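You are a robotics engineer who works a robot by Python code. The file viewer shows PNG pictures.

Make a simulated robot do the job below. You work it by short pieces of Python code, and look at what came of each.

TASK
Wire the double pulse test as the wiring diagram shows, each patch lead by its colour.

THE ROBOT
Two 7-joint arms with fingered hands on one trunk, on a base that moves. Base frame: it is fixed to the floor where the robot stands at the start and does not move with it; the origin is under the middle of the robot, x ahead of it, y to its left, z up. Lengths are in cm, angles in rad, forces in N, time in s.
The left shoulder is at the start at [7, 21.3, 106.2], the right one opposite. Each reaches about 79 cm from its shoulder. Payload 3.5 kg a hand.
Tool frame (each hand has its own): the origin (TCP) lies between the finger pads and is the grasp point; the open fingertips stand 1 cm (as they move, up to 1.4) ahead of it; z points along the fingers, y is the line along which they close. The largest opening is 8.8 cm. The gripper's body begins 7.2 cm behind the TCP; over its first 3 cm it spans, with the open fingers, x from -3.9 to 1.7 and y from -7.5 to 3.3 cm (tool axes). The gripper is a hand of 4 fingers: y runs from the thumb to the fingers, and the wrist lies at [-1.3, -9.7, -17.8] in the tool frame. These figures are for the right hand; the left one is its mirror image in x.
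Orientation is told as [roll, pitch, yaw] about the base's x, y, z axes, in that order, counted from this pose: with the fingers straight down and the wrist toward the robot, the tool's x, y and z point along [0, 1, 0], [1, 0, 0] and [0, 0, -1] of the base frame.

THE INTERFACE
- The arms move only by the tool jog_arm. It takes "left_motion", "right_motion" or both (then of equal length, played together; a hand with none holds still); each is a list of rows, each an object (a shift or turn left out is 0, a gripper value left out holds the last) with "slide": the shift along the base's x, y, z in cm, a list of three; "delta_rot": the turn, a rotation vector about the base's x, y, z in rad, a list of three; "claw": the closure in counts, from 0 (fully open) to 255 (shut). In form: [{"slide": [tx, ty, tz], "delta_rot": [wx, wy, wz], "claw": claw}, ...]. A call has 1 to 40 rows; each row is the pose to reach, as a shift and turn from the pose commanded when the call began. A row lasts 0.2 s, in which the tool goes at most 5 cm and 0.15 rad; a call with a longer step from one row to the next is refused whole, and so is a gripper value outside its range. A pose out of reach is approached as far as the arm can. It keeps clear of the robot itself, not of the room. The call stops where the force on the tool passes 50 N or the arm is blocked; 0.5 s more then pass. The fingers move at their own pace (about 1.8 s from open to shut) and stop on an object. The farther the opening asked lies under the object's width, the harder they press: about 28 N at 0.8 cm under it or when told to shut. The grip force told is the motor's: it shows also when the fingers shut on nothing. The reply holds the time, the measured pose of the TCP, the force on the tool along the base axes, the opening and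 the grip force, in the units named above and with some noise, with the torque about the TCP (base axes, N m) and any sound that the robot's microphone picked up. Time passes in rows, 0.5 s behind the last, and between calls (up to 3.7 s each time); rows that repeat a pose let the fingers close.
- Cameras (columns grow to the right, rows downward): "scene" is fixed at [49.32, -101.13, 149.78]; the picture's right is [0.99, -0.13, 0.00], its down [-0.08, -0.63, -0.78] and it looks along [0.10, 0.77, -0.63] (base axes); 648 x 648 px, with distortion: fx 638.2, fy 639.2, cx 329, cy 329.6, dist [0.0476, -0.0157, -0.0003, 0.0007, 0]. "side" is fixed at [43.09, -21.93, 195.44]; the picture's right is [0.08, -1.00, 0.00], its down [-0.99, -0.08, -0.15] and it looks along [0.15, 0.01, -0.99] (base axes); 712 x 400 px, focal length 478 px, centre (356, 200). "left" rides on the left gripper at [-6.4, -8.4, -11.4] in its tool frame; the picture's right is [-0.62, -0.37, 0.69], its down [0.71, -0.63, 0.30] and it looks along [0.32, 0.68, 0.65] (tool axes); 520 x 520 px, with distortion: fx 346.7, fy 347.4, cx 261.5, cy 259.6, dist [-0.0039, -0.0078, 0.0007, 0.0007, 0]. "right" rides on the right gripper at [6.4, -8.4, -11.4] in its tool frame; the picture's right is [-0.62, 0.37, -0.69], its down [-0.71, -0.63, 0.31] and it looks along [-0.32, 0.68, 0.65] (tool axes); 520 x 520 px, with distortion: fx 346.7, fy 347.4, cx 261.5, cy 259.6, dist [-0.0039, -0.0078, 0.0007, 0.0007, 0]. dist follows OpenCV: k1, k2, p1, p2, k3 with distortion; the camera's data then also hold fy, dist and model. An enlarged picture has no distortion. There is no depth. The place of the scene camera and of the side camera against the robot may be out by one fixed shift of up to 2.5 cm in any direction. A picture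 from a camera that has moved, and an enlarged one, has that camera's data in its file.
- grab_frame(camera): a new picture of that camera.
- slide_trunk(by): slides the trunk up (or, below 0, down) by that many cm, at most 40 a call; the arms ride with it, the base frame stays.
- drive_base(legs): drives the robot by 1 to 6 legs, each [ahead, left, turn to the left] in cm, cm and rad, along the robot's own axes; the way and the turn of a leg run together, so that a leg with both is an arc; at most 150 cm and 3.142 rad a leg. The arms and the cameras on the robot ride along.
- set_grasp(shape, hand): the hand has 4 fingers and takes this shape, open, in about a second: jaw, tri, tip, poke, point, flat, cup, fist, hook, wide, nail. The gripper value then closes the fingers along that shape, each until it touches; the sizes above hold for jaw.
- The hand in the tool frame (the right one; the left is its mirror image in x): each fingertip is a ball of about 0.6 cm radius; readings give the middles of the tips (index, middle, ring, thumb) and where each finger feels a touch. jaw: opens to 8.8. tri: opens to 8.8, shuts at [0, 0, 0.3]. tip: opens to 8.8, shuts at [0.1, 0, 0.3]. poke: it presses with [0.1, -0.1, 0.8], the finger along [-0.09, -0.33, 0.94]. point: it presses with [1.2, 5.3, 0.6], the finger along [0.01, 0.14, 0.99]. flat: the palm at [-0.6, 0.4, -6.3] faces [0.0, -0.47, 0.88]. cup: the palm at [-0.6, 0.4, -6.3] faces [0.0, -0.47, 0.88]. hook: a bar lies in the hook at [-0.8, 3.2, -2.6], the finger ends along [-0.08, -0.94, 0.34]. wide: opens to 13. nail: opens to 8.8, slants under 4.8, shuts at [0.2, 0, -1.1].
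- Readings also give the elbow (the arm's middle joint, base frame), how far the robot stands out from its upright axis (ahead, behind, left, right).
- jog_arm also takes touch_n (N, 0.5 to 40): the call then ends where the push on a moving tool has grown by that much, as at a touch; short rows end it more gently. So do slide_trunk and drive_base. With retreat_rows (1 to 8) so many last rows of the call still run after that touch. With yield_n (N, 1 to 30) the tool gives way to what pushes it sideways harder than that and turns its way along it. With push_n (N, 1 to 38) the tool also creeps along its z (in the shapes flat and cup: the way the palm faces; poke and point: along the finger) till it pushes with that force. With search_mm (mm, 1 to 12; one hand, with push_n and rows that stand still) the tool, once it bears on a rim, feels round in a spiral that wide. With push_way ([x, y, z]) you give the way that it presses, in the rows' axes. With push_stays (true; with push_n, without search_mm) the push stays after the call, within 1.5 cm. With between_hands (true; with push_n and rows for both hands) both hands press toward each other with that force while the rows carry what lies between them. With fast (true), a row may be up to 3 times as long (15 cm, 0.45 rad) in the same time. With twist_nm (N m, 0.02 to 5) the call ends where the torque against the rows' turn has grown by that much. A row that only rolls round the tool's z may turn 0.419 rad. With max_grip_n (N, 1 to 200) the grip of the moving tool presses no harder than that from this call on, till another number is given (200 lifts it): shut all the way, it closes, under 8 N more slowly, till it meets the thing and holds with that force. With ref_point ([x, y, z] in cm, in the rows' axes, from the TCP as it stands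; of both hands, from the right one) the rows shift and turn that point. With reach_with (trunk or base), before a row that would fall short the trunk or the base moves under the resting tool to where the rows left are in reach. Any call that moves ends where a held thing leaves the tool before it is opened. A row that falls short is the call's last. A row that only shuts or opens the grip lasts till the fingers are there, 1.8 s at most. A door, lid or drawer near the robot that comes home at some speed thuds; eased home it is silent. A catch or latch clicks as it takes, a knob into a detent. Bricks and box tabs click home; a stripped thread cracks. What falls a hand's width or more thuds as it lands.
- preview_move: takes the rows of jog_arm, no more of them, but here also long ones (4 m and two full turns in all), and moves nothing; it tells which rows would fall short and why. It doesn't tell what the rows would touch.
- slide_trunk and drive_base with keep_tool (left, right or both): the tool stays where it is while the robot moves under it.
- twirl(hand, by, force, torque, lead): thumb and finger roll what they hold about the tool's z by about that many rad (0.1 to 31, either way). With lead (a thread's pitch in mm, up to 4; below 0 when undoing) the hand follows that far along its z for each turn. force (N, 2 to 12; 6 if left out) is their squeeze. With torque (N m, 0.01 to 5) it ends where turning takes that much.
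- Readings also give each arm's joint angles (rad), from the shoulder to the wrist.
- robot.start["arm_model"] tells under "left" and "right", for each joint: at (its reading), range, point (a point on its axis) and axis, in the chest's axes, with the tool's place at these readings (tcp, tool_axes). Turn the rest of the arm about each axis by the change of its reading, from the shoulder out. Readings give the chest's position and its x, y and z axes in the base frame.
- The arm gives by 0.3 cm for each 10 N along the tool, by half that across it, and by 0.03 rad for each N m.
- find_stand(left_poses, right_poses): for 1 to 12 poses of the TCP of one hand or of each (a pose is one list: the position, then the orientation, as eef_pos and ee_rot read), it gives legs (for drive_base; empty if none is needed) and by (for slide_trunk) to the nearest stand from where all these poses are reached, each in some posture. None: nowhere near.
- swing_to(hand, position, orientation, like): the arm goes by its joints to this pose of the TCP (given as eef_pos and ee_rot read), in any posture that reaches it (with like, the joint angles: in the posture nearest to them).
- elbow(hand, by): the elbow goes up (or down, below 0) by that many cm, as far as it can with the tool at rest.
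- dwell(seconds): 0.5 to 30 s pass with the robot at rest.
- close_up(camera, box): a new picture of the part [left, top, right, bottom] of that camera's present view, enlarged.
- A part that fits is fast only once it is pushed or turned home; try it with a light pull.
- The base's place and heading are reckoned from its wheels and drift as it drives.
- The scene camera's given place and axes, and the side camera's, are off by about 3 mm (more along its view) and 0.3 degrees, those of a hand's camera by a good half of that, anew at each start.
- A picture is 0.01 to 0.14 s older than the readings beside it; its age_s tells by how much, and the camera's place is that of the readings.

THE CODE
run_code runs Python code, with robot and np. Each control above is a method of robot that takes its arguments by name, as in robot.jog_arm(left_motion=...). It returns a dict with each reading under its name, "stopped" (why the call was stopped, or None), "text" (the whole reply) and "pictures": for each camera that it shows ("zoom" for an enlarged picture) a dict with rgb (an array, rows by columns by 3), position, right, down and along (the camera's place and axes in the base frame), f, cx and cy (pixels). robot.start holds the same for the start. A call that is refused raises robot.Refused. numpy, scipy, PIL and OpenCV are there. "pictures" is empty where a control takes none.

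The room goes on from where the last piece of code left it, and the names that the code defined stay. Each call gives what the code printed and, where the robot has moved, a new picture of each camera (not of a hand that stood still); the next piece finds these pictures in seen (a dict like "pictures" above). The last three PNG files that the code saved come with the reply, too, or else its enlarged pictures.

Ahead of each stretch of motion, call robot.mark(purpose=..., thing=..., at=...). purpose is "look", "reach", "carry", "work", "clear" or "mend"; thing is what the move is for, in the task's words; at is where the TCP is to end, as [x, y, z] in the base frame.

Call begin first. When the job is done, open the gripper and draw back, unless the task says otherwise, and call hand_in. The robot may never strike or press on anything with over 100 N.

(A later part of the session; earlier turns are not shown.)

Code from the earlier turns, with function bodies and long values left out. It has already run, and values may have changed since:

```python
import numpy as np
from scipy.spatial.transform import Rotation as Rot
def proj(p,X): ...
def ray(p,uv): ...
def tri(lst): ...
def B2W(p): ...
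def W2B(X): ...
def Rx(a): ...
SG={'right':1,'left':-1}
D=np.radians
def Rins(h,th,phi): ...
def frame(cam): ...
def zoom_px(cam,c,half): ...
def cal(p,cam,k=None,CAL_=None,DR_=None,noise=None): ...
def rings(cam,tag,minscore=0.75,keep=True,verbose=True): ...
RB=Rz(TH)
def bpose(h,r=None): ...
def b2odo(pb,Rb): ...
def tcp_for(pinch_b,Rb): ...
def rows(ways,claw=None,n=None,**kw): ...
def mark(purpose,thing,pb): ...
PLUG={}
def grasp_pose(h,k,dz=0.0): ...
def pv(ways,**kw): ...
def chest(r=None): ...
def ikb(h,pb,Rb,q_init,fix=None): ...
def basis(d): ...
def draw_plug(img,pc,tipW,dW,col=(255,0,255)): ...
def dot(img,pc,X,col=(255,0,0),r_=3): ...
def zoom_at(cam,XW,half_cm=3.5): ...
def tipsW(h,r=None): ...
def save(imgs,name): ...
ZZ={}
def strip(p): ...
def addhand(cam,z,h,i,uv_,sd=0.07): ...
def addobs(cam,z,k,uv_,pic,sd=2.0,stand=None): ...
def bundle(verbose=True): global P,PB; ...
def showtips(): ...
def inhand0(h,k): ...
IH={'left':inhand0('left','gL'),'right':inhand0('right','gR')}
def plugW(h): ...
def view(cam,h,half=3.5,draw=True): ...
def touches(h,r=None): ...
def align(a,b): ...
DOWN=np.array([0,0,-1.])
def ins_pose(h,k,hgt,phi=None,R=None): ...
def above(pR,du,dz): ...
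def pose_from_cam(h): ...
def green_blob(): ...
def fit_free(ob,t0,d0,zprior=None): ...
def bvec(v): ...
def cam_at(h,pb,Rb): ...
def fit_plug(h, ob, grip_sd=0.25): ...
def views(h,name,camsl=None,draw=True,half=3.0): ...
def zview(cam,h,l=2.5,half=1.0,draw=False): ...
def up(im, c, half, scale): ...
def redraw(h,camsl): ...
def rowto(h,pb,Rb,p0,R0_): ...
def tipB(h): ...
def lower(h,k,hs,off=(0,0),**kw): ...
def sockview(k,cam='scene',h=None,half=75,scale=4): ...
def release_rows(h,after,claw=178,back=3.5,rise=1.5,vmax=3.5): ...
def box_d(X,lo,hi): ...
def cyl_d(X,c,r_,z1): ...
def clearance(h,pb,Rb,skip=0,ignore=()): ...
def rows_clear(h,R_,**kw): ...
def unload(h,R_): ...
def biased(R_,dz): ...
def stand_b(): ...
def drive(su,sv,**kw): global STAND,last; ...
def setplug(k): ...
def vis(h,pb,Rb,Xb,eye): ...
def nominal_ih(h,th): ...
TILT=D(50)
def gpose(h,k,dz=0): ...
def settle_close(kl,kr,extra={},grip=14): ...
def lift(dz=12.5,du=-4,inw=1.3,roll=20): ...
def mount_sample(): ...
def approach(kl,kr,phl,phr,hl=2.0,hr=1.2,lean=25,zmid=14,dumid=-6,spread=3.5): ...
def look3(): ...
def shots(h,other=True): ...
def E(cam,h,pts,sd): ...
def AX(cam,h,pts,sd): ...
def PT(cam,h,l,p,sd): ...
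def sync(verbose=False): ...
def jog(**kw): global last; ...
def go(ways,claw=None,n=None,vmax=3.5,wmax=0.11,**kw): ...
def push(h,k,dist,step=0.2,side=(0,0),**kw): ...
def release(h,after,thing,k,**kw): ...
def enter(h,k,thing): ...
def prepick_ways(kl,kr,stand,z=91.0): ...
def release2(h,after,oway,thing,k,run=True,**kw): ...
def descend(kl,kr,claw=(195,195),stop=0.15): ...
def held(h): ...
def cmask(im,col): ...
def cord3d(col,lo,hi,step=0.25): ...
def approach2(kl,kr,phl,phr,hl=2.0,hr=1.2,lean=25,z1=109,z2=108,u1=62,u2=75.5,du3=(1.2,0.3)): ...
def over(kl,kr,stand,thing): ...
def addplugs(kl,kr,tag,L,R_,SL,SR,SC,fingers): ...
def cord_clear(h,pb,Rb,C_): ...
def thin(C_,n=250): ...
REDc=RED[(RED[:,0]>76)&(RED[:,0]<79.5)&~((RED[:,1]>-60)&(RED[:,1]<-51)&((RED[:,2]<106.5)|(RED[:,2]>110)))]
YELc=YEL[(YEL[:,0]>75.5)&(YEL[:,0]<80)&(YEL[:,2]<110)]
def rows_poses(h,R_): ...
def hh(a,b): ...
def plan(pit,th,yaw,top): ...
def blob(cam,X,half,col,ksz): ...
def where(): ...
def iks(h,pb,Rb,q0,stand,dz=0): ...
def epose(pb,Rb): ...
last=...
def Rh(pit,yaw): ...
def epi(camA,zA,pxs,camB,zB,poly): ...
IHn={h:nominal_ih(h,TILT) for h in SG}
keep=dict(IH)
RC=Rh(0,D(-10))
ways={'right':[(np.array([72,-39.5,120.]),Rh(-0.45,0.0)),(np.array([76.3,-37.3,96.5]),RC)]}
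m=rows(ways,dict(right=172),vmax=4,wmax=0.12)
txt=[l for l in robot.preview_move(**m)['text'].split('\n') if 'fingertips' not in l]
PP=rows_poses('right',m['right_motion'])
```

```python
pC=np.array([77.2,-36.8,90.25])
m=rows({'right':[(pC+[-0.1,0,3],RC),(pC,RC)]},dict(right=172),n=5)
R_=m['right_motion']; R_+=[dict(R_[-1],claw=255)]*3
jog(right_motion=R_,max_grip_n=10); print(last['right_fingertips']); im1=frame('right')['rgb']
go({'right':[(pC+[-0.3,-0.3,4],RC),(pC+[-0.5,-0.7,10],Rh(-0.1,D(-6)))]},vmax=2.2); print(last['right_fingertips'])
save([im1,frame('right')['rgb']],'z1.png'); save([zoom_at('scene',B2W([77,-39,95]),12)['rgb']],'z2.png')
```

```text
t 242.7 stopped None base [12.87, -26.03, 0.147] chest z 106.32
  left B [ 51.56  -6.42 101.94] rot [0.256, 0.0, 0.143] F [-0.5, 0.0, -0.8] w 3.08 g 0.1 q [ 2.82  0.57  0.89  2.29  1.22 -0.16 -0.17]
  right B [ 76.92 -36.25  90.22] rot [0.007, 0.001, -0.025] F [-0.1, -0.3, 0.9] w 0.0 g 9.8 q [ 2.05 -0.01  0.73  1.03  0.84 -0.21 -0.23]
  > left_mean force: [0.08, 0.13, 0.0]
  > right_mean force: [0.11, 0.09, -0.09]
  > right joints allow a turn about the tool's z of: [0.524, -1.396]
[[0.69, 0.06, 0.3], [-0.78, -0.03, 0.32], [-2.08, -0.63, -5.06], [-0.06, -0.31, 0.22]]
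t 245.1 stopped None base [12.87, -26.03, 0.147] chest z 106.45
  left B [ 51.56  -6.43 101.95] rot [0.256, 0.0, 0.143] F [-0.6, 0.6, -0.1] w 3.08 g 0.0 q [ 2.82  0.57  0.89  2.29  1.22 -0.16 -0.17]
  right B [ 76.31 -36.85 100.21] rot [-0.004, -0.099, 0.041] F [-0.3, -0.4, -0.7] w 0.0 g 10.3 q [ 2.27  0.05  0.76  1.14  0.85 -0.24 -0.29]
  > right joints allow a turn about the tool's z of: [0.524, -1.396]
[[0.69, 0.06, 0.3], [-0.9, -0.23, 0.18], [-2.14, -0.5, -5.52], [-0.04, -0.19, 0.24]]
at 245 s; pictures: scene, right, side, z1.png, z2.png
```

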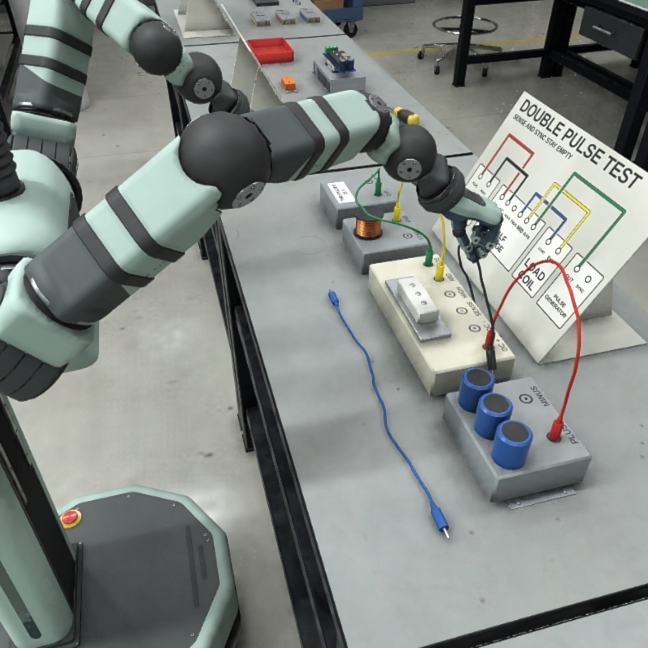

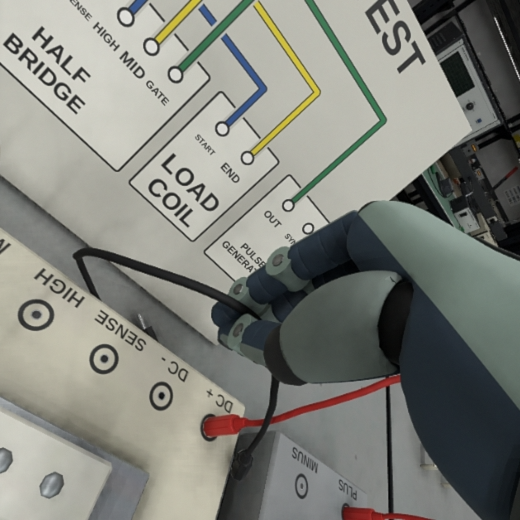

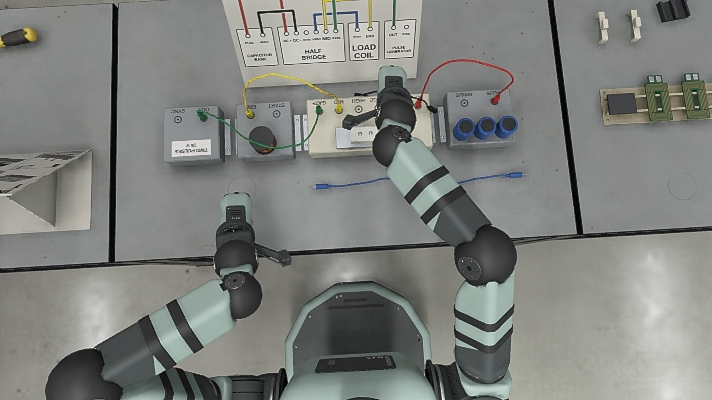

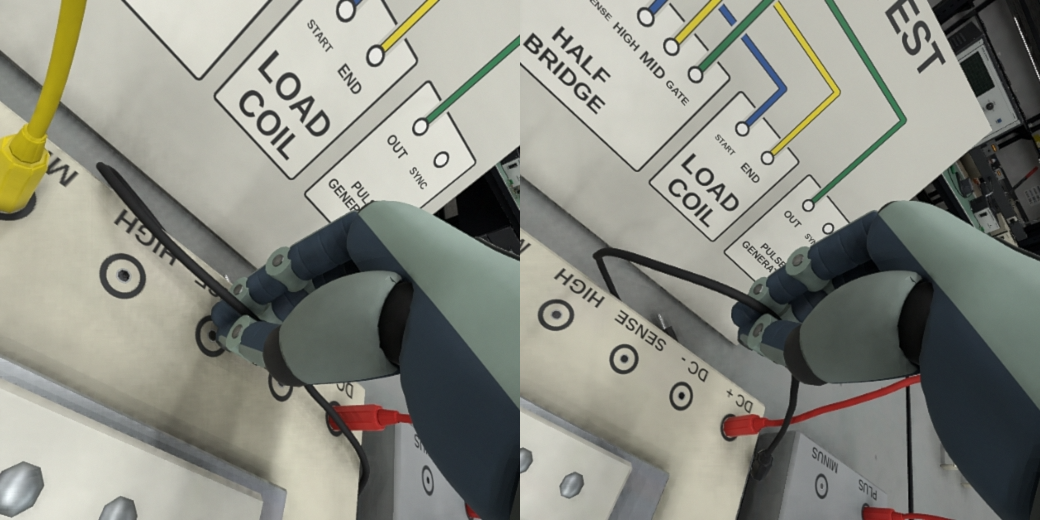

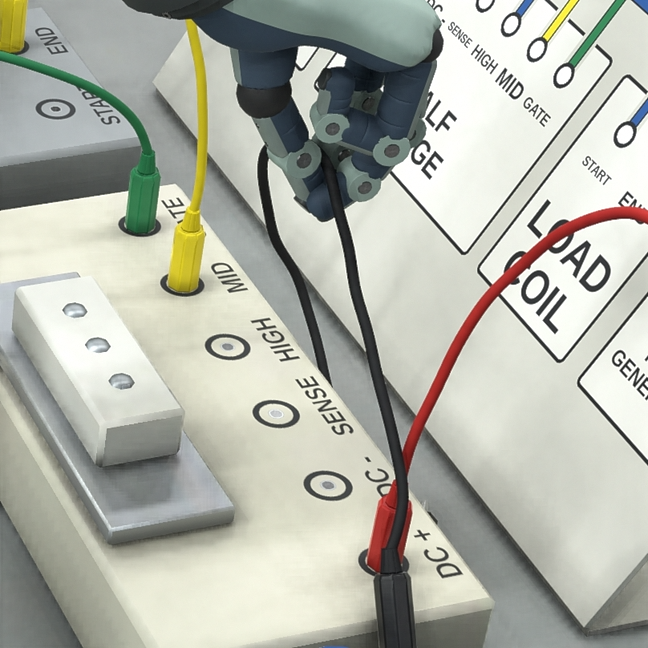

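```python
W_=[(np.array([75,-38.3,108.]),Rh(-0.2,-0.05)),(np.array([75,-38.8,118.]),Rh(-0.45,0.03)),(np.array([74,-39.3,125.]),Rh(-0.65,0.1))]
m=rows({'right':W_},dict(right=255),vmax=2.3); txt=[l for l in robot.preview_move(**m)['text'].split('\n') if 'fingertips' not in l]; print(len(m['right_motion']),txt)
if not any('short' in l for l in txt):
    mark('mend','black patch lead',W_[-1][0]); jog(**m); print(last['right_fingertips'])
    ZZ['c']=zoom_at('scene',B2W([74,-39,110]),20); ZZ['s']=zoom_at('side',B2W([74,-39,105]),12); save([ZZ['c']['rgb']],'z1.png'); save([ZZ['s']['rgb']],'z2.png')
```

```text
16 ['every row is in reach']
t 248.7 stopped None base [12.87, -26.03, 0.147] chest z 106.41
  left B [ 51.55  -6.46 101.95] rot [0.256, 0.0, 0.143] F [-0.1, 0.3, -0.7] w 3.08 g 0.1 q [ 2.82  0.57  0.89  2.28  1.22 -0.16 -0.17]
  right B [ 73.56 -38.71 125.04] rot [-0.001, -0.655, 0.255] F [0.1, 0.4, -1.1] w 0.0 g 10.1 q [ 2.68  0.32  0.86  1.4   0.69  0.02 -0.48]
  > right joints allow a turn about the tool's z of: [1.047, -1.571]
[[0.69, 0.06, 0.3], [-0.9, -0.23, 0.18], [-2.14, -0.5, -5.52], [-0.04, -0.19, 0.24]]
at 250 s; pictures: scene, right, side, z1.png, z2.png
```

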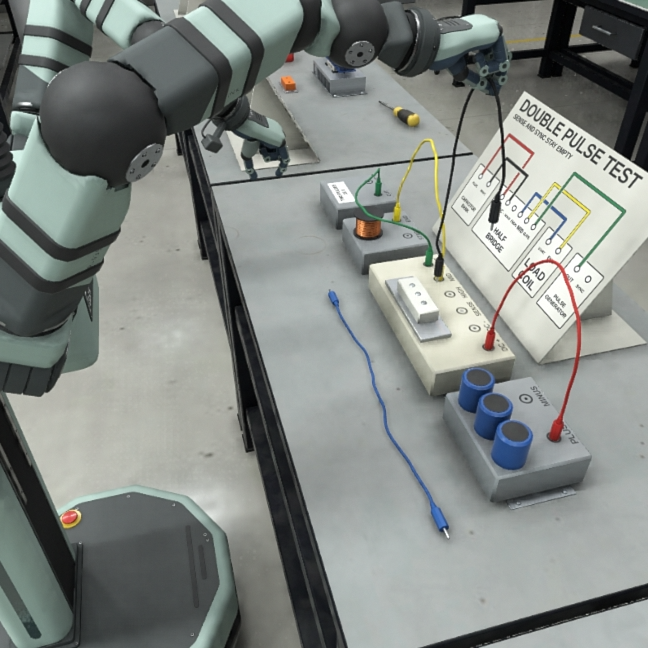

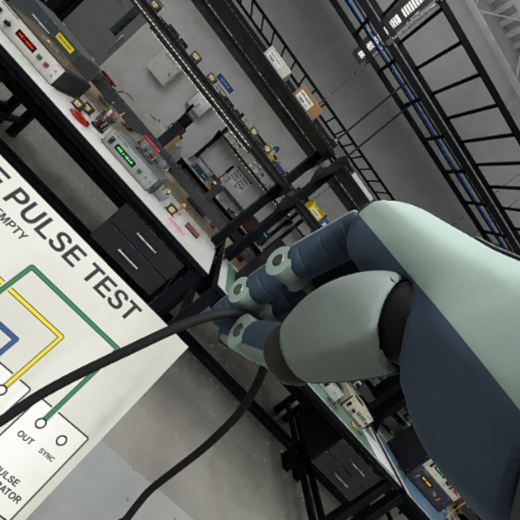

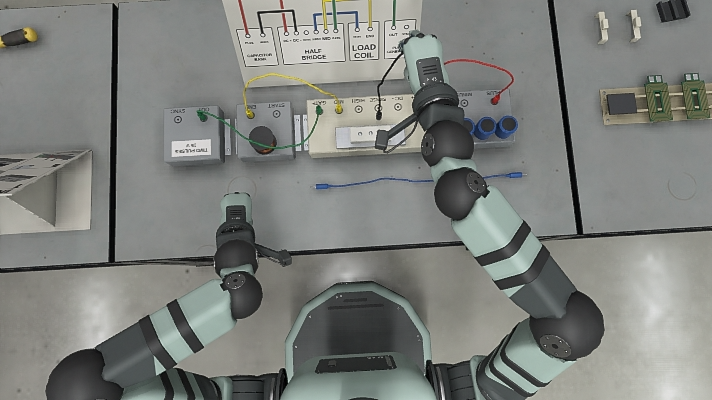

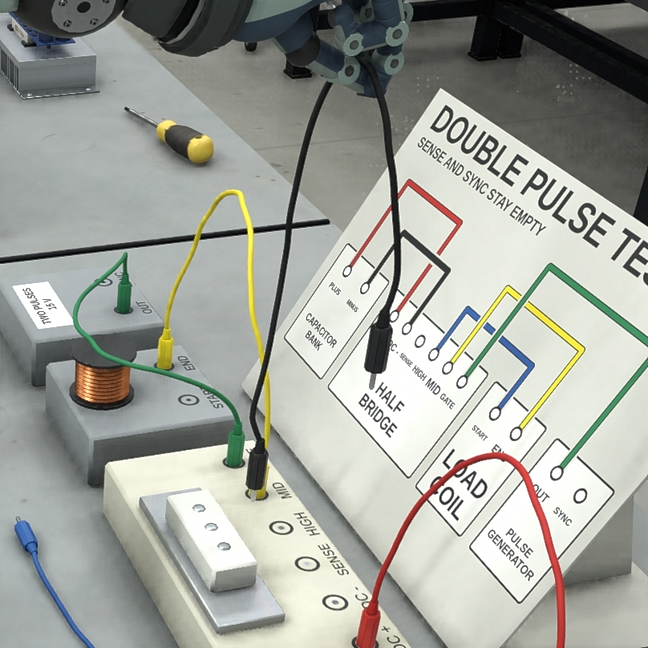

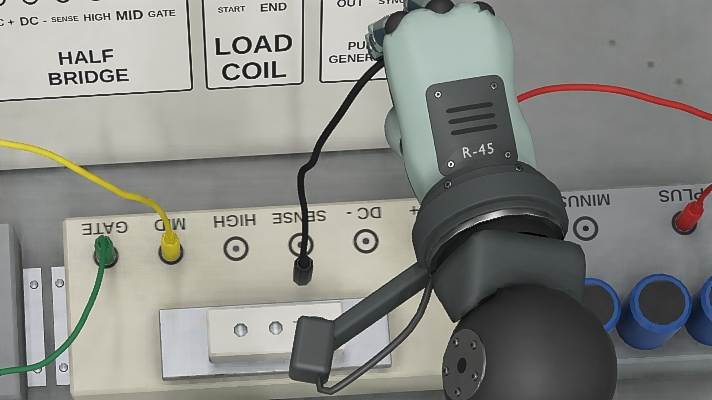

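```python
keep=dict(IH); IH.update(IHn)
for stand in ((11.5,-44),(11.5,-47),(13,-47)):
    print(stand)
    for tgt,Rt in (([67,-48,124],Rh(-0.65,0.3)),([67,-48,124],Rh(-0.65,0.3)@Rot.from_rotvec([0,0,0]).as_matrix()),([66,-48,113],Rh(-0.45,0.3)),([66,-48,113],Rx(0.25)@Rh(-0.45,0.3))):
        print('  R',tgt,*iks('right',tgt,Rt,last['right_joint angles'],stand))
    for k,ph in (('DCm',75),('MINUS',60),('MINUS',70)):
        print('  L',k,ph,*iks('left',*ins_pose('left',k,-1.3,ph),[2.3,0.5,0.7,1.5,0.5,-0.2,0],stand))
    print('  L A',*iks('left',[66.5,-52,97.5],Rins('left',TILT,D(68)),[2.3,0.5,0.7,1.5,0.5,-0.2,0],stand))
IH.update(keep)
print(np.round(W2B(tri([(cal(ZZ['c'],'scene'),(257,450)),(cal(ZZ['s'],'side'),(304,260))])),1))
```

```text
(11.5, -44)
  R [67, -48, 124] [ 2.57  0.47  1.36  1.68  0.98  0.17 -0.53] 0.0 0.4 [ 22. -32.  23.]
  R [67, -48, 124] [ 2.57  0.47  1.36  1.68  0.98  0.17 -0.53] 0.0 0.4 [ 22. -32.  23.]
  R [66, -48, 113] [ 2.52  0.46  1.23  1.85  0.95  0.16 -0.39] 0.0 0.45 [ 24. -32.  22.]
  R [66, -48, 113] [ 2.45  0.6   1.25  1.94  0.82  0.25 -0.29] 0.0 0.51 [ 24. -36.  20.]
  L DCm 75 [2.04 0.36 0.84 1.51 0.36 0.17 0.16] 0.0 0.76 [33. 30. 11.]
  L MINUS 60 [ 1.86 -0.16  1.16  1.07  0.87  0.34  0.46] 0.0 0.24 [35. 14.  7.]
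  L MINUS 70 [ 1.89 -0.08  1.08  1.14  0.68  0.24  0.33] 0.0 0.32 [35. 17.  8.]
  L A [2.25 0.11 1.09 1.78 0.86 0.31 0.75] 0.0 0.51 [31. 22. 18.]
(11.5, -47)
  R [67, -48, 124] [ 2.57  0.38  1.36  1.63  0.98  0.18 -0.48] 0.0 0.4 [ 23. -29.  24.]
  R [67, -48, 124] [ 2.57  0.38  1.36  1.63  0.98  0.18 -0.48] 0.0 0.4 [ 23. -29.  24.]
  R [66, -48, 113] [ 2.51  0.36  1.24  1.8   0.95  0.16 -0.34] 0.0 0.45 [ 24. -29.  23.]
  R [66, -48, 113] [ 2.45  0.5   1.26  1.9   0.83  0.27 -0.22] 0.0 0.52 [ 25. -33.  20.]
  L DCm 75 [2.05 0.44 0.81 1.54 0.33 0.14 0.11] 0.0 0.84 [32. 32. 11.]
  L MINUS 60 [ 1.92 -0.07  1.08  1.2   0.82  0.33  0.52] 0.0 0.33 [35. 17.  9.]
  L MINUS 70 [1.93 0.   1.02 1.25 0.63 0.24 0.36] 0.0 0.41 [35. 19.  9.]
  L A [2.27 0.2  1.06 1.86 0.82 0.33 0.72] 0.0 0.6 [30. 25. 18.]
(13, -47)
  R [67, -48, 124] [ 2.58  0.39  1.38  1.68  1.02  0.19 -0.44] 0.0 0.38 [ 22. -30.  24.]
  R [67, -48, 124] [ 2.58  0.39  1.38  1.68  1.02  0.19 -0.44] 0.0 0.38 [ 22. -30.  24.]
  R [66, -48, 113] [ 2.53  0.38  1.26  1.85  0.99  0.17 -0.3 ] 0.0 0.44 [ 24. -30.  23.]
  R [66, -48, 113] [ 2.46  0.51  1.29  1.96  0.87  0.28 -0.18] 0.0 0.5 [ 24. -33.  21.]
  L DCm 75 [2.08 0.46 0.81 1.62 0.34 0.19 0.12] 0.0 0.87 [32. 33. 12.]
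  L MINUS 60 [ 1.94 -0.06  1.08  1.29  0.85  0.36  0.58] 0.0 0.34 [35. 17.  9.]
  L MINUS 70 [1.96 0.02 1.02 1.34 0.65 0.28 0.4 ] 0.0 0.42 [35. 20. 10.]
  L A [2.3  0.2  1.07 1.92 0.85 0.34 0.78] 0.0 0.59 [30. 25. 19.]
[ 72.2 -35.9  99.3]
at 250 s; pictures: none, as the robot has not moved
```

```python
Rg=Rins('left',TILT,D(75))
ways={'right':[(np.array([69,-36.5,125.3]),Rh(-0.65,0.2)),(np.array([65.2,-28.5,125.]),Rh(-0.65,0.3))],'left':[(np.array([59.0,-15.5,98.5]),Rg)]}
m=rows(ways,dict(right=255,left=160),vmax=1.9,wmax=0.11); txt=[l for l in robot.preview_move(**m)['text'].split('\n') if 'fingertips' not in l]; print(len(m['right_motion']),txt,min(rows_clear('left',m['left_motion'])))
if not any('short' in l for l in txt):
    mark('mend','black patch lead',[65.7,-44.5,97.3]); jog(**m); drive(12,-48); sync(); rings('left','19'); bundle()
    print(last['right_fingertips'],bpose('right')[0],bpose('left')[0])
```

```text
13 ['every row is in reach'] (9.01, 'coil', 12)
t 253.3 stopped None base [12.87, -26.03, 0.147] chest z 106.41
  left B [ 58.08 -14.96  98.48] rot [-0.696, -0.002, 0.412] F [0.2, -0.6, 0.7] w 3.32 g 0.0 q [2.48 0.93 0.88 2.28 0.69 0.26 0.22]
  right B [ 64.49 -28.09 125.02] rot [0.01, -0.652, 0.442] F [-0.6, 0.4, -0.8] w 0.0 g 9.8 q [ 2.78  0.3   1.06  1.64  0.76  0.04 -0.34]
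  > left joints allow a turn about the tool's z of: [4.189, -3.665]
  > right joints allow a turn about the tool's z of: [1.047, -2.094]
leg [  2.381 -20.378   0.   ]
t 263.5 stopped None base [18.6, -46.22, 0.141] chest z 106.26
  left B [ 60.85 -35.53  98.44] rot [-0.693, -0.004, 0.413] F [-0.7, -0.5, -0.9] w 3.32 g 0.1 q [2.48 0.92 0.88 2.28 0.69 0.25 0.22]
  right B [ 67.2  -48.66 125.03] rot [0.011, -0.65, 0.446] F [0.1, -0.2, -0.2] w 0.0 g 10.1 q [ 2.78  0.3   1.06  1.64  0.75  0.04 -0.35]
stand (array([ 12.32896938, -48.43353227]), np.float64(-0.007396237040929066))
left SENSE [0.17 0.29] 0.91; DCm [0.18 0.28] 0.92
cost 54.6 n 165 drift [ 0.3221 -0.2381 -0.0077] z sock 89.04 z plug 84.6 hand res [-0.2 -1.3 -0.2 -0.3  0.6 -0.3  0.5 -0.9  1.2 -0.4 -0.3  0.  -0.1  1.
  0.1  0.7  0.5 -0.8  0.  -1.7 -0.4 -0.6  0.8  1.3 -0.4 -0.5 -0.1 -1. ]
  right [ 0.1058 -0.054   0.4423 -0.0007 -0.0026 -0.0006]
  left [ 0.1285 -0.0451  0.1333 -0.003  -0.002   0.0021]
[[0.69, 0.06, 0.3], [-0.9, -0.23, 0.18], [-2.14, -0.5, -5.52], [-0.04, -0.19, 0.24]] [ 67.39555887 -49.11989351 125.01777705] [ 61.1591753  -35.76534598  98.57140068]
at 265 s; pictures: scene, right, left, side, 1059_zoom.png, 1060_zoom.png, 1061_zoom.png
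```

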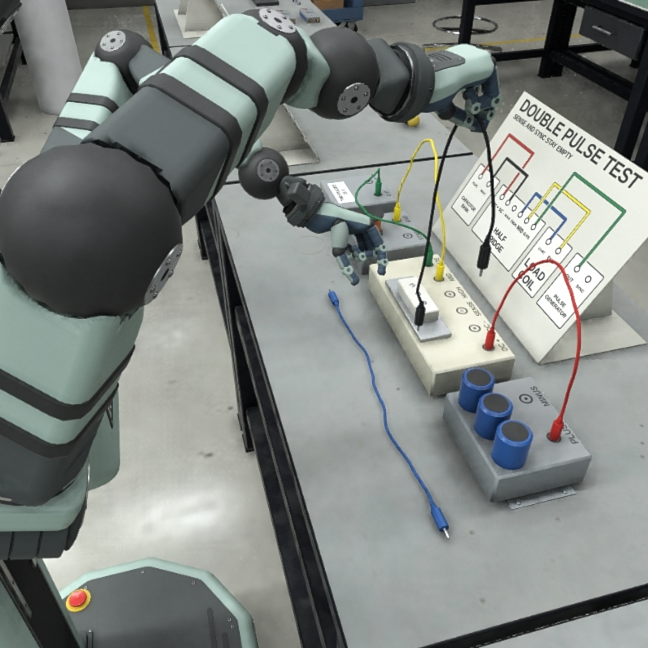

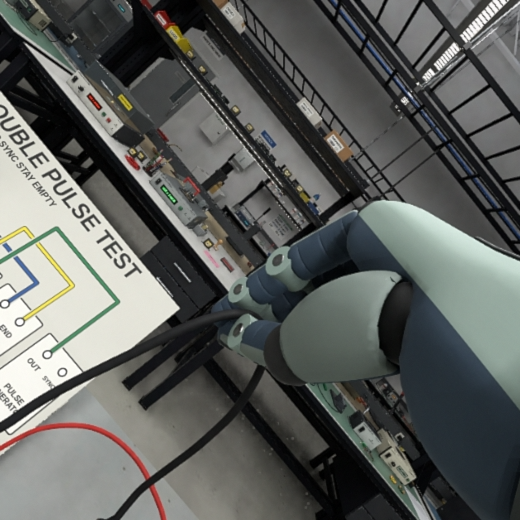

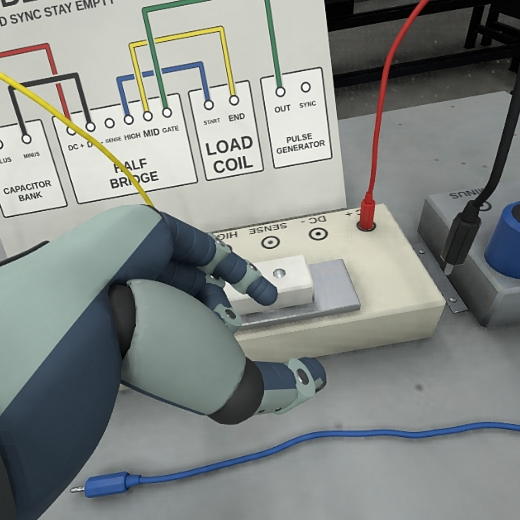

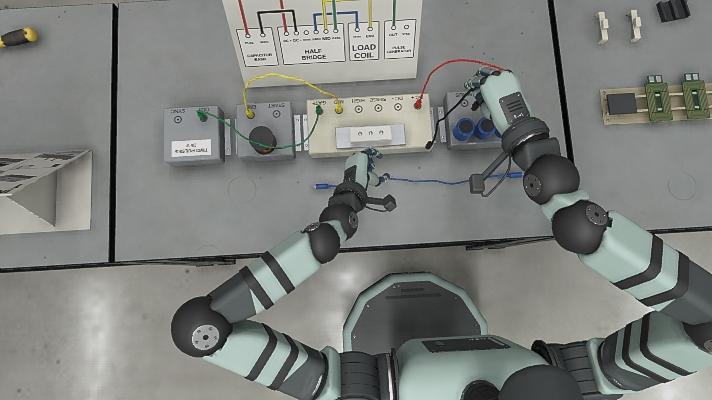

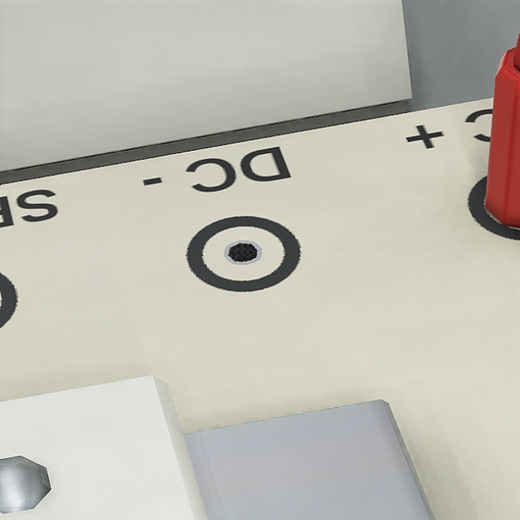

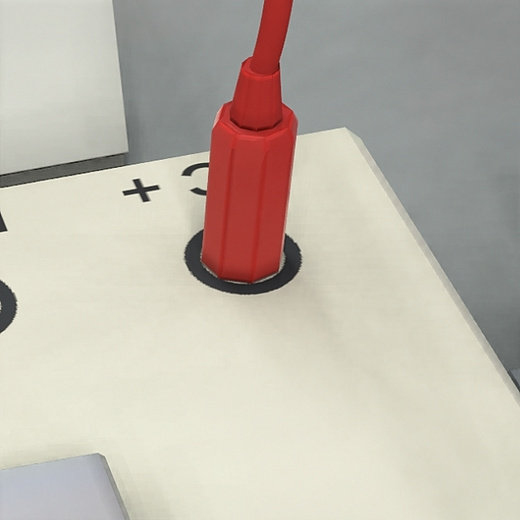

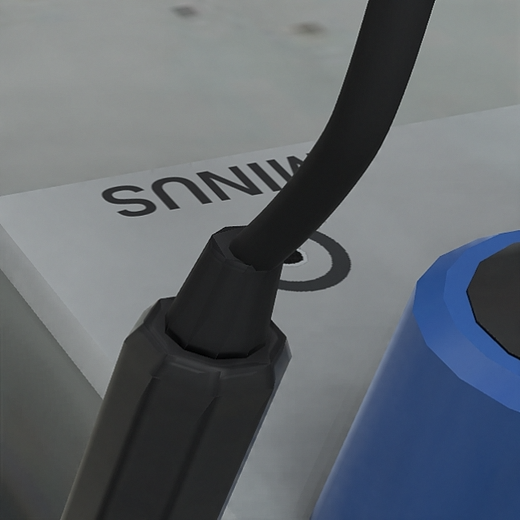

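```python
Xb=B2W([65.8,-45.8,97])
def cen(cam,X,half,ksz,col='k'):
    z,c=blob(cam,X,half,col,ksz); return z,c
out=[]
for i in range(7):
    a,pa=cen('scene',Xb,5,27); b,pb_=cen('side',Xb,5,21)
    out.append(np.round(W2B(tri([(cal(a,'scene'),pa),(cal(b,'side'),pb_)])),2) if pa is not None and pb_ is not None else (pa,pb_)); print(out[-1])
ZZ['c']=zoom_at('scene',Xb,3); ZZ['s']=zoom_at('side',Xb,3); ZZ['l']=zoom_at('left',Xb,4)
save([ZZ['l']['rgb']],'z1.png'); save([ZZ['s']['rgb']],'z2.png'); save([ZZ['c']['rgb']],'z3.png')
```

```text
[ 65.09 -46.17  97.89]
[ 65.09 -46.18  97.9 ]
[ 65.08 -46.17  97.89]
[ 65.09 -46.17  97.89]
[ 65.09 -46.17  97.89]
[ 65.08 -46.16  97.89]
[ 65.08 -46.16  97.89]
at 265 s; pictures: z1.png, z2.png, z3.png
```

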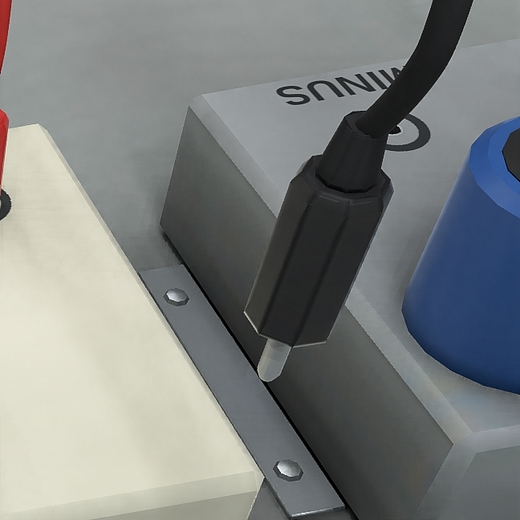

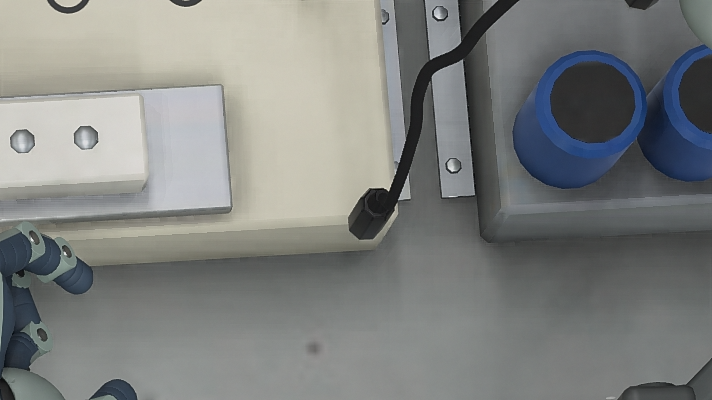

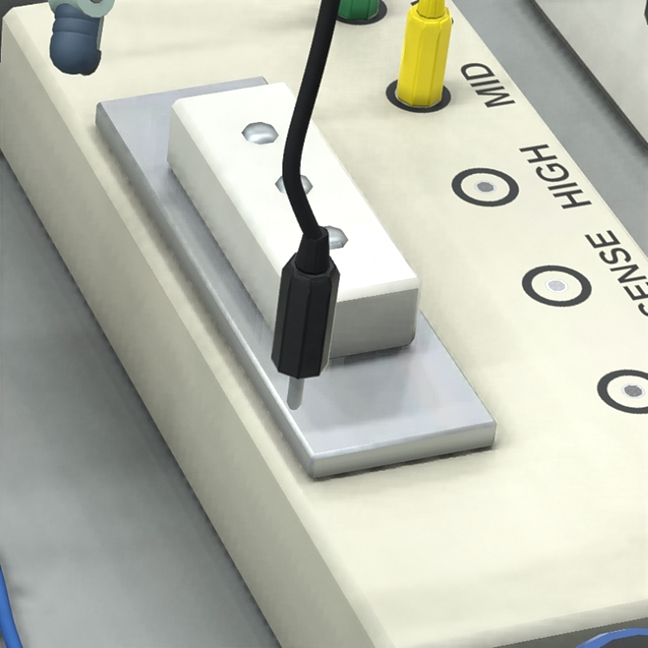

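```python
t,d=fit_free([('left',ZZ['l'],0.17,(268,370),2),('left',ZZ['l'],5.0,(367,126),3),('side',ZZ['s'],5.0,(386,202),1.5),('scene',ZZ['c'],0.17,(294,403),1.5),('scene',ZZ['c'],5.0,(316,234),2)],np.array([65.3,-45.8,95.]),DOWN)
PLUG['kB']=(t,d); ims=[]
for cam,k in (('left','l'),('side','s'),('scene','c')):
    im=ZZ[k]['rgb'].copy(); draw_plug(im,cal(ZZ[k],cam),RB@t,RB@d); ims.append(im)
def air_pose(h,t,d,phi,back=0.0,l=2.8):
    R=Rins(h,TILT,D(phi)); R=align(DOWN,d)@R; hd=R[:,2]-(R[:,2]@d)*d; hd/=np.linalg.norm(hd)
    return tcp_for(t-l*d-back*hd,R),R
a=air_pose('left',t,d,75); print(a[0],clearance('left',*a))
save([ims[0]],'z1.png'); save([ims[1]],'z2.png'); save([ims[2]],'z3.png')
```

```text
tip [ 65.13 -46.09  94.98] d [ 0.014  0.027 -1.   ] sd [0.03 0.03 0.03 0.01 0.01] res [ 0.5 -0.2  1.3  1.3 -1.8 -3.5 -0.  -0.8 -1.3  1.1 -0.  -0.1]
[ 65.08380481 -45.99729471  97.9886728 ] (7.24, 'module', 12)
at 265 s; pictures: z1.png, z2.png, z3.png
```

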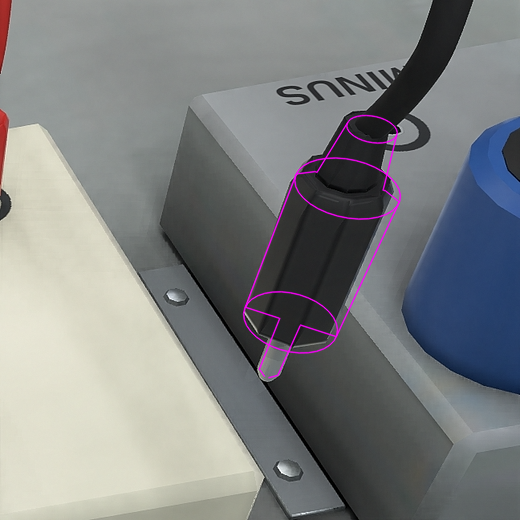

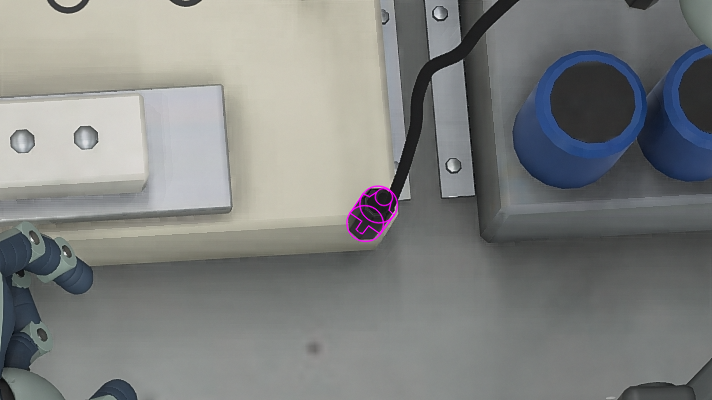

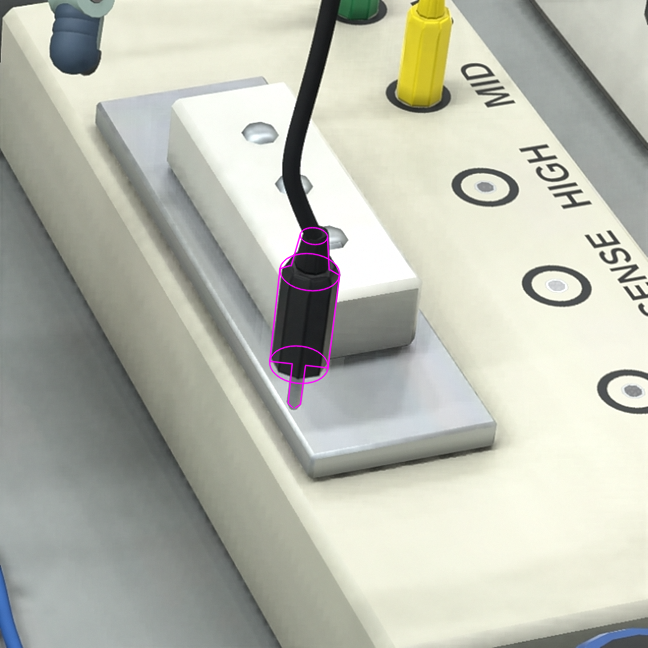

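```python
a=air_pose('left',t,d,75,-0.03); b=air_pose('left',t,d,75,3.5)
mark('mend','black patch lead',a[0]); go({'left':[b,a]},dict(left=176),n=7)
print(last['left_fingertips']); print(np.round([W2B(X) for X in tipsW('left')[[0,3]]],2),np.round(t-2.8*d,2))
def pair(k,half=3):
    Xc=RB@(t-2.8*d); ims=[]
    for cam,kk,hf in (('left','l',3),('side','s',3),('scene','c',3)):
        ZZ[kk]=zoom_at(cam,Xc,hf); im=ZZ[kk]['rgb'].copy()
        for X in tipsW('left')[[0,3]]: dot(im,cal(ZZ[kk],cam),X)
        dot(im,cal(ZZ[kk],cam),RB@(t-0.17*d)); dot(im,cal(ZZ[kk],cam),RB@(t-5*d))
        if cam=='side': im=up(im,proj(cal(ZZ[kk],cam),Xc),95,4)
        ims.append(im)
    for i,im in enumerate(ims): save([im],f'z{i+1}.png')
pair('kB')
```

```text
t 267.1 stopped None base [18.6, -46.22, 0.143] chest z 106.28
  left B [ 64.75 -45.58  97.94] rot [-0.67, -0.019, 0.415] F [-0.3, 0.1, -1.4] w 2.9 g 0.0 q [2.35 0.48 0.97 2.06 0.68 0.31 0.46]
  right B [ 67.15 -48.48 124.97] rot [0.007, -0.648, 0.449] F [-0.4, -0.3, 0.4] w 0.0 g 10.0 q [ 2.78  0.3   1.06  1.64  0.76  0.04 -0.35]
  > left joints allow a turn about the tool's z of: [4.363, -3.316]
[[-0.08, 2.01, 0.34], [0.75, -0.33, -4.0], [2.1, -0.63, -4.77], [-0.01, -2.03, 0.21]]
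[[ 67.13 -45.84  97.78]
 [ 63.19 -46.75  97.76]] [ 65.09 -46.17  97.78]
at 267 s; pictures: scene, left, side, z1.png, z2.png, z3.png
```

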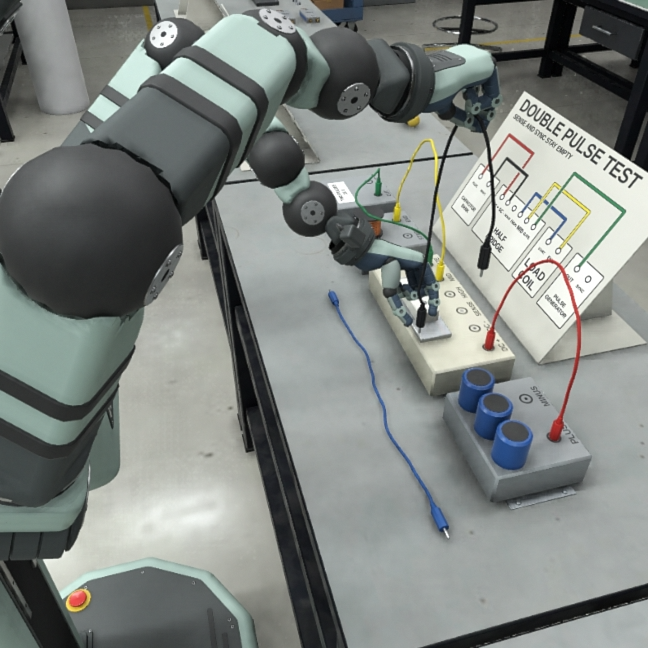

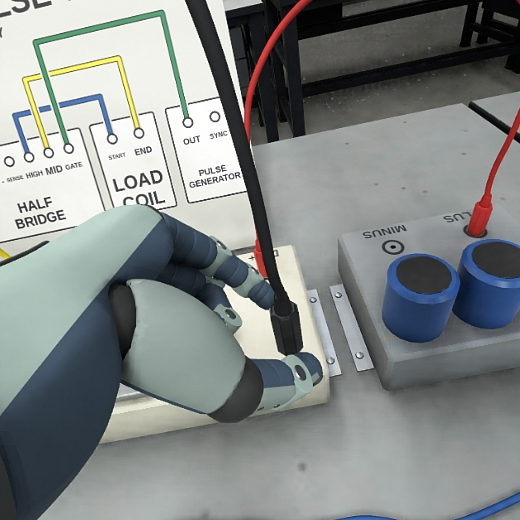

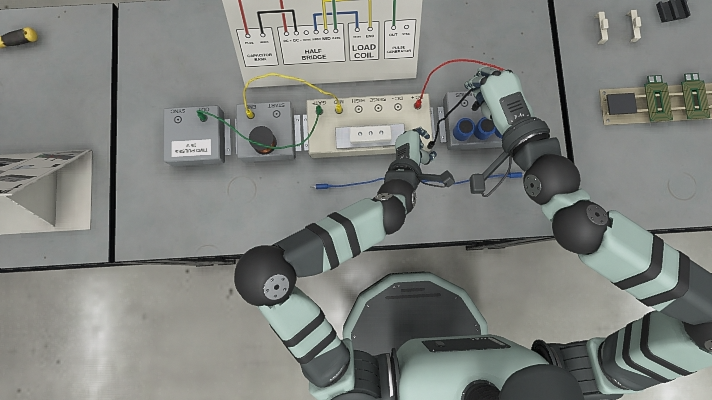

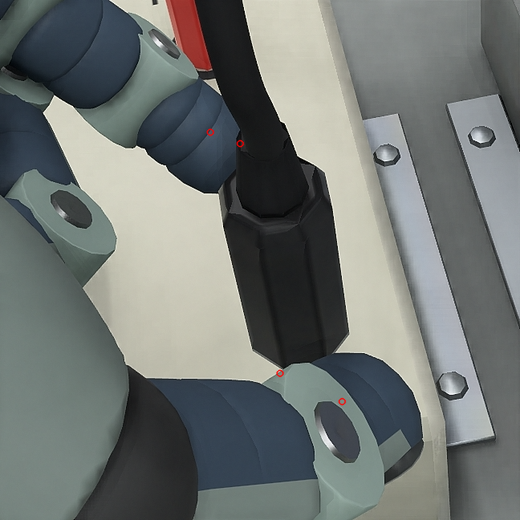

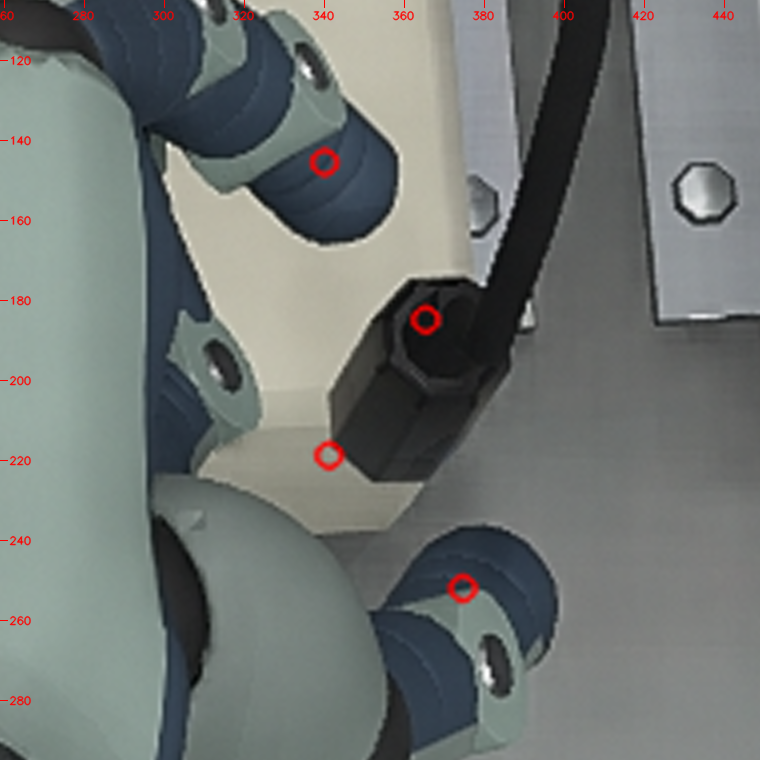

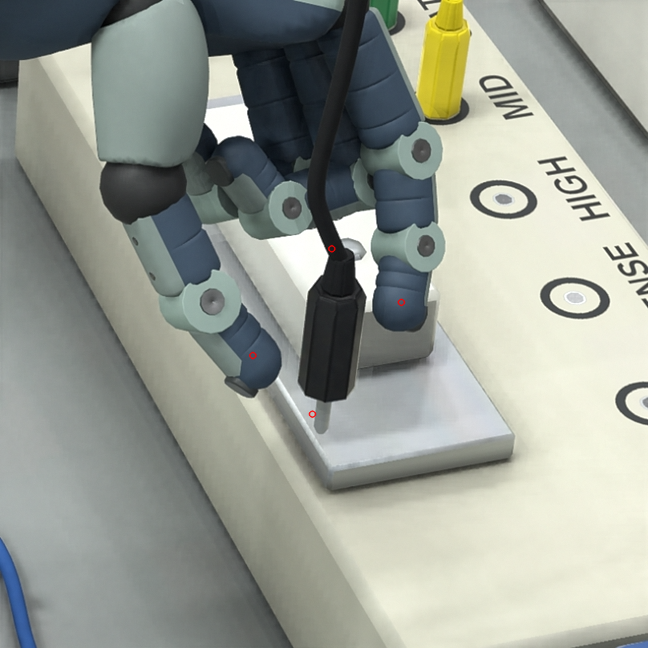

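```python
t,d=fit_free([('left',ZZ['l'],5.0,(262,143),5),('left',ZZ['l'],4.0,(273,190),4),('left',ZZ['l'],1.3,(299,332),5),('side',ZZ['s'],4.0,(371.5-3,188-4),1),('side',ZZ['s'],1.3,(356-3,210-4),1),('scene',ZZ['c'],0.17,(320,428-2),2),('scene',ZZ['c'],5.0,(342,253-2),2)],t,d)
PLUG['kB']=(t,d); pb,Rb=bpose('left'); mid=pb+Rb@np.array([-0.04,0.0,0.25]); e=t-2.85*d-mid; print(np.round(e,2),np.round(Rb.T@e,2))
hd=Rb[:,2].copy(); hd[2]=0; hd/=np.linalg.norm(hd)
s_=bvec(e+0.04*hd)
jog(left_motion=[dict(slide=s_),dict(slide=s_),dict(slide=s_,claw=255),dict(slide=s_,claw=255),dict(slide=s_,claw=255)],max_grip_n=9)
print(last['left_fingertips']); IH['left']=inhand0('left','kB'); print(IH['left']); shots('left',other=False)
```

```text
tip [ 65.24 -46.41  94.88] d [-0.006  0.011 -1.   ] sd [0.04 0.04 0.04 0.01 0.01] res [-0.3 -2.8 -0.5 -0.9 -0.9 -2.8 -2.   3.1  1.2  1.6  0.7 -0.7  1.   2.8
 -0.   0. ]
[ 0.09 -0.17 -0.05] [-0.12  0.04  0.16]
t 269.5 stopped None base [18.6, -46.22, 0.143] chest z 106.28
  left B [ 64.89 -45.74  97.86] rot [-0.672, -0.02, 0.414] F [-0.6, 1.1, 0.2] w 0.95 g 9.0 q [2.35 0.48 0.97 2.05 0.68 0.31 0.46]
  right B [ 67.16 -48.49 124.97] rot [0.007, -0.648, 0.447] F [-0.5, 0.1, -1.1] w 0.0 g 9.9 q [ 2.78  0.3   1.06  1.64  0.76  0.04 -0.35]
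  > left_mean force: [0.22, -0.15, 0.11]
  > left_touch: [[-0.1, 0.45, 0.29], -, -, [-0.1, -0.66, 0.3]]
  > right_mean force: [0.17, 0.16, -0.52]
  > left joints allow a turn about the tool's z of: [4.363, -3.316]
[[-0.05, 0.85, 0.33], [0.71, -0.35, -4.69], [2.15, -0.67, -5.15], [0.05, -1.1, 0.29]]
(array([ 1.85012445, -0.01107533,  2.3953251 ]), array([ 0.63147294, -0.02271694,  0.77506507]))
at 270 s; pictures: scene, left, side, z1.png, z2.png, z3.png
```

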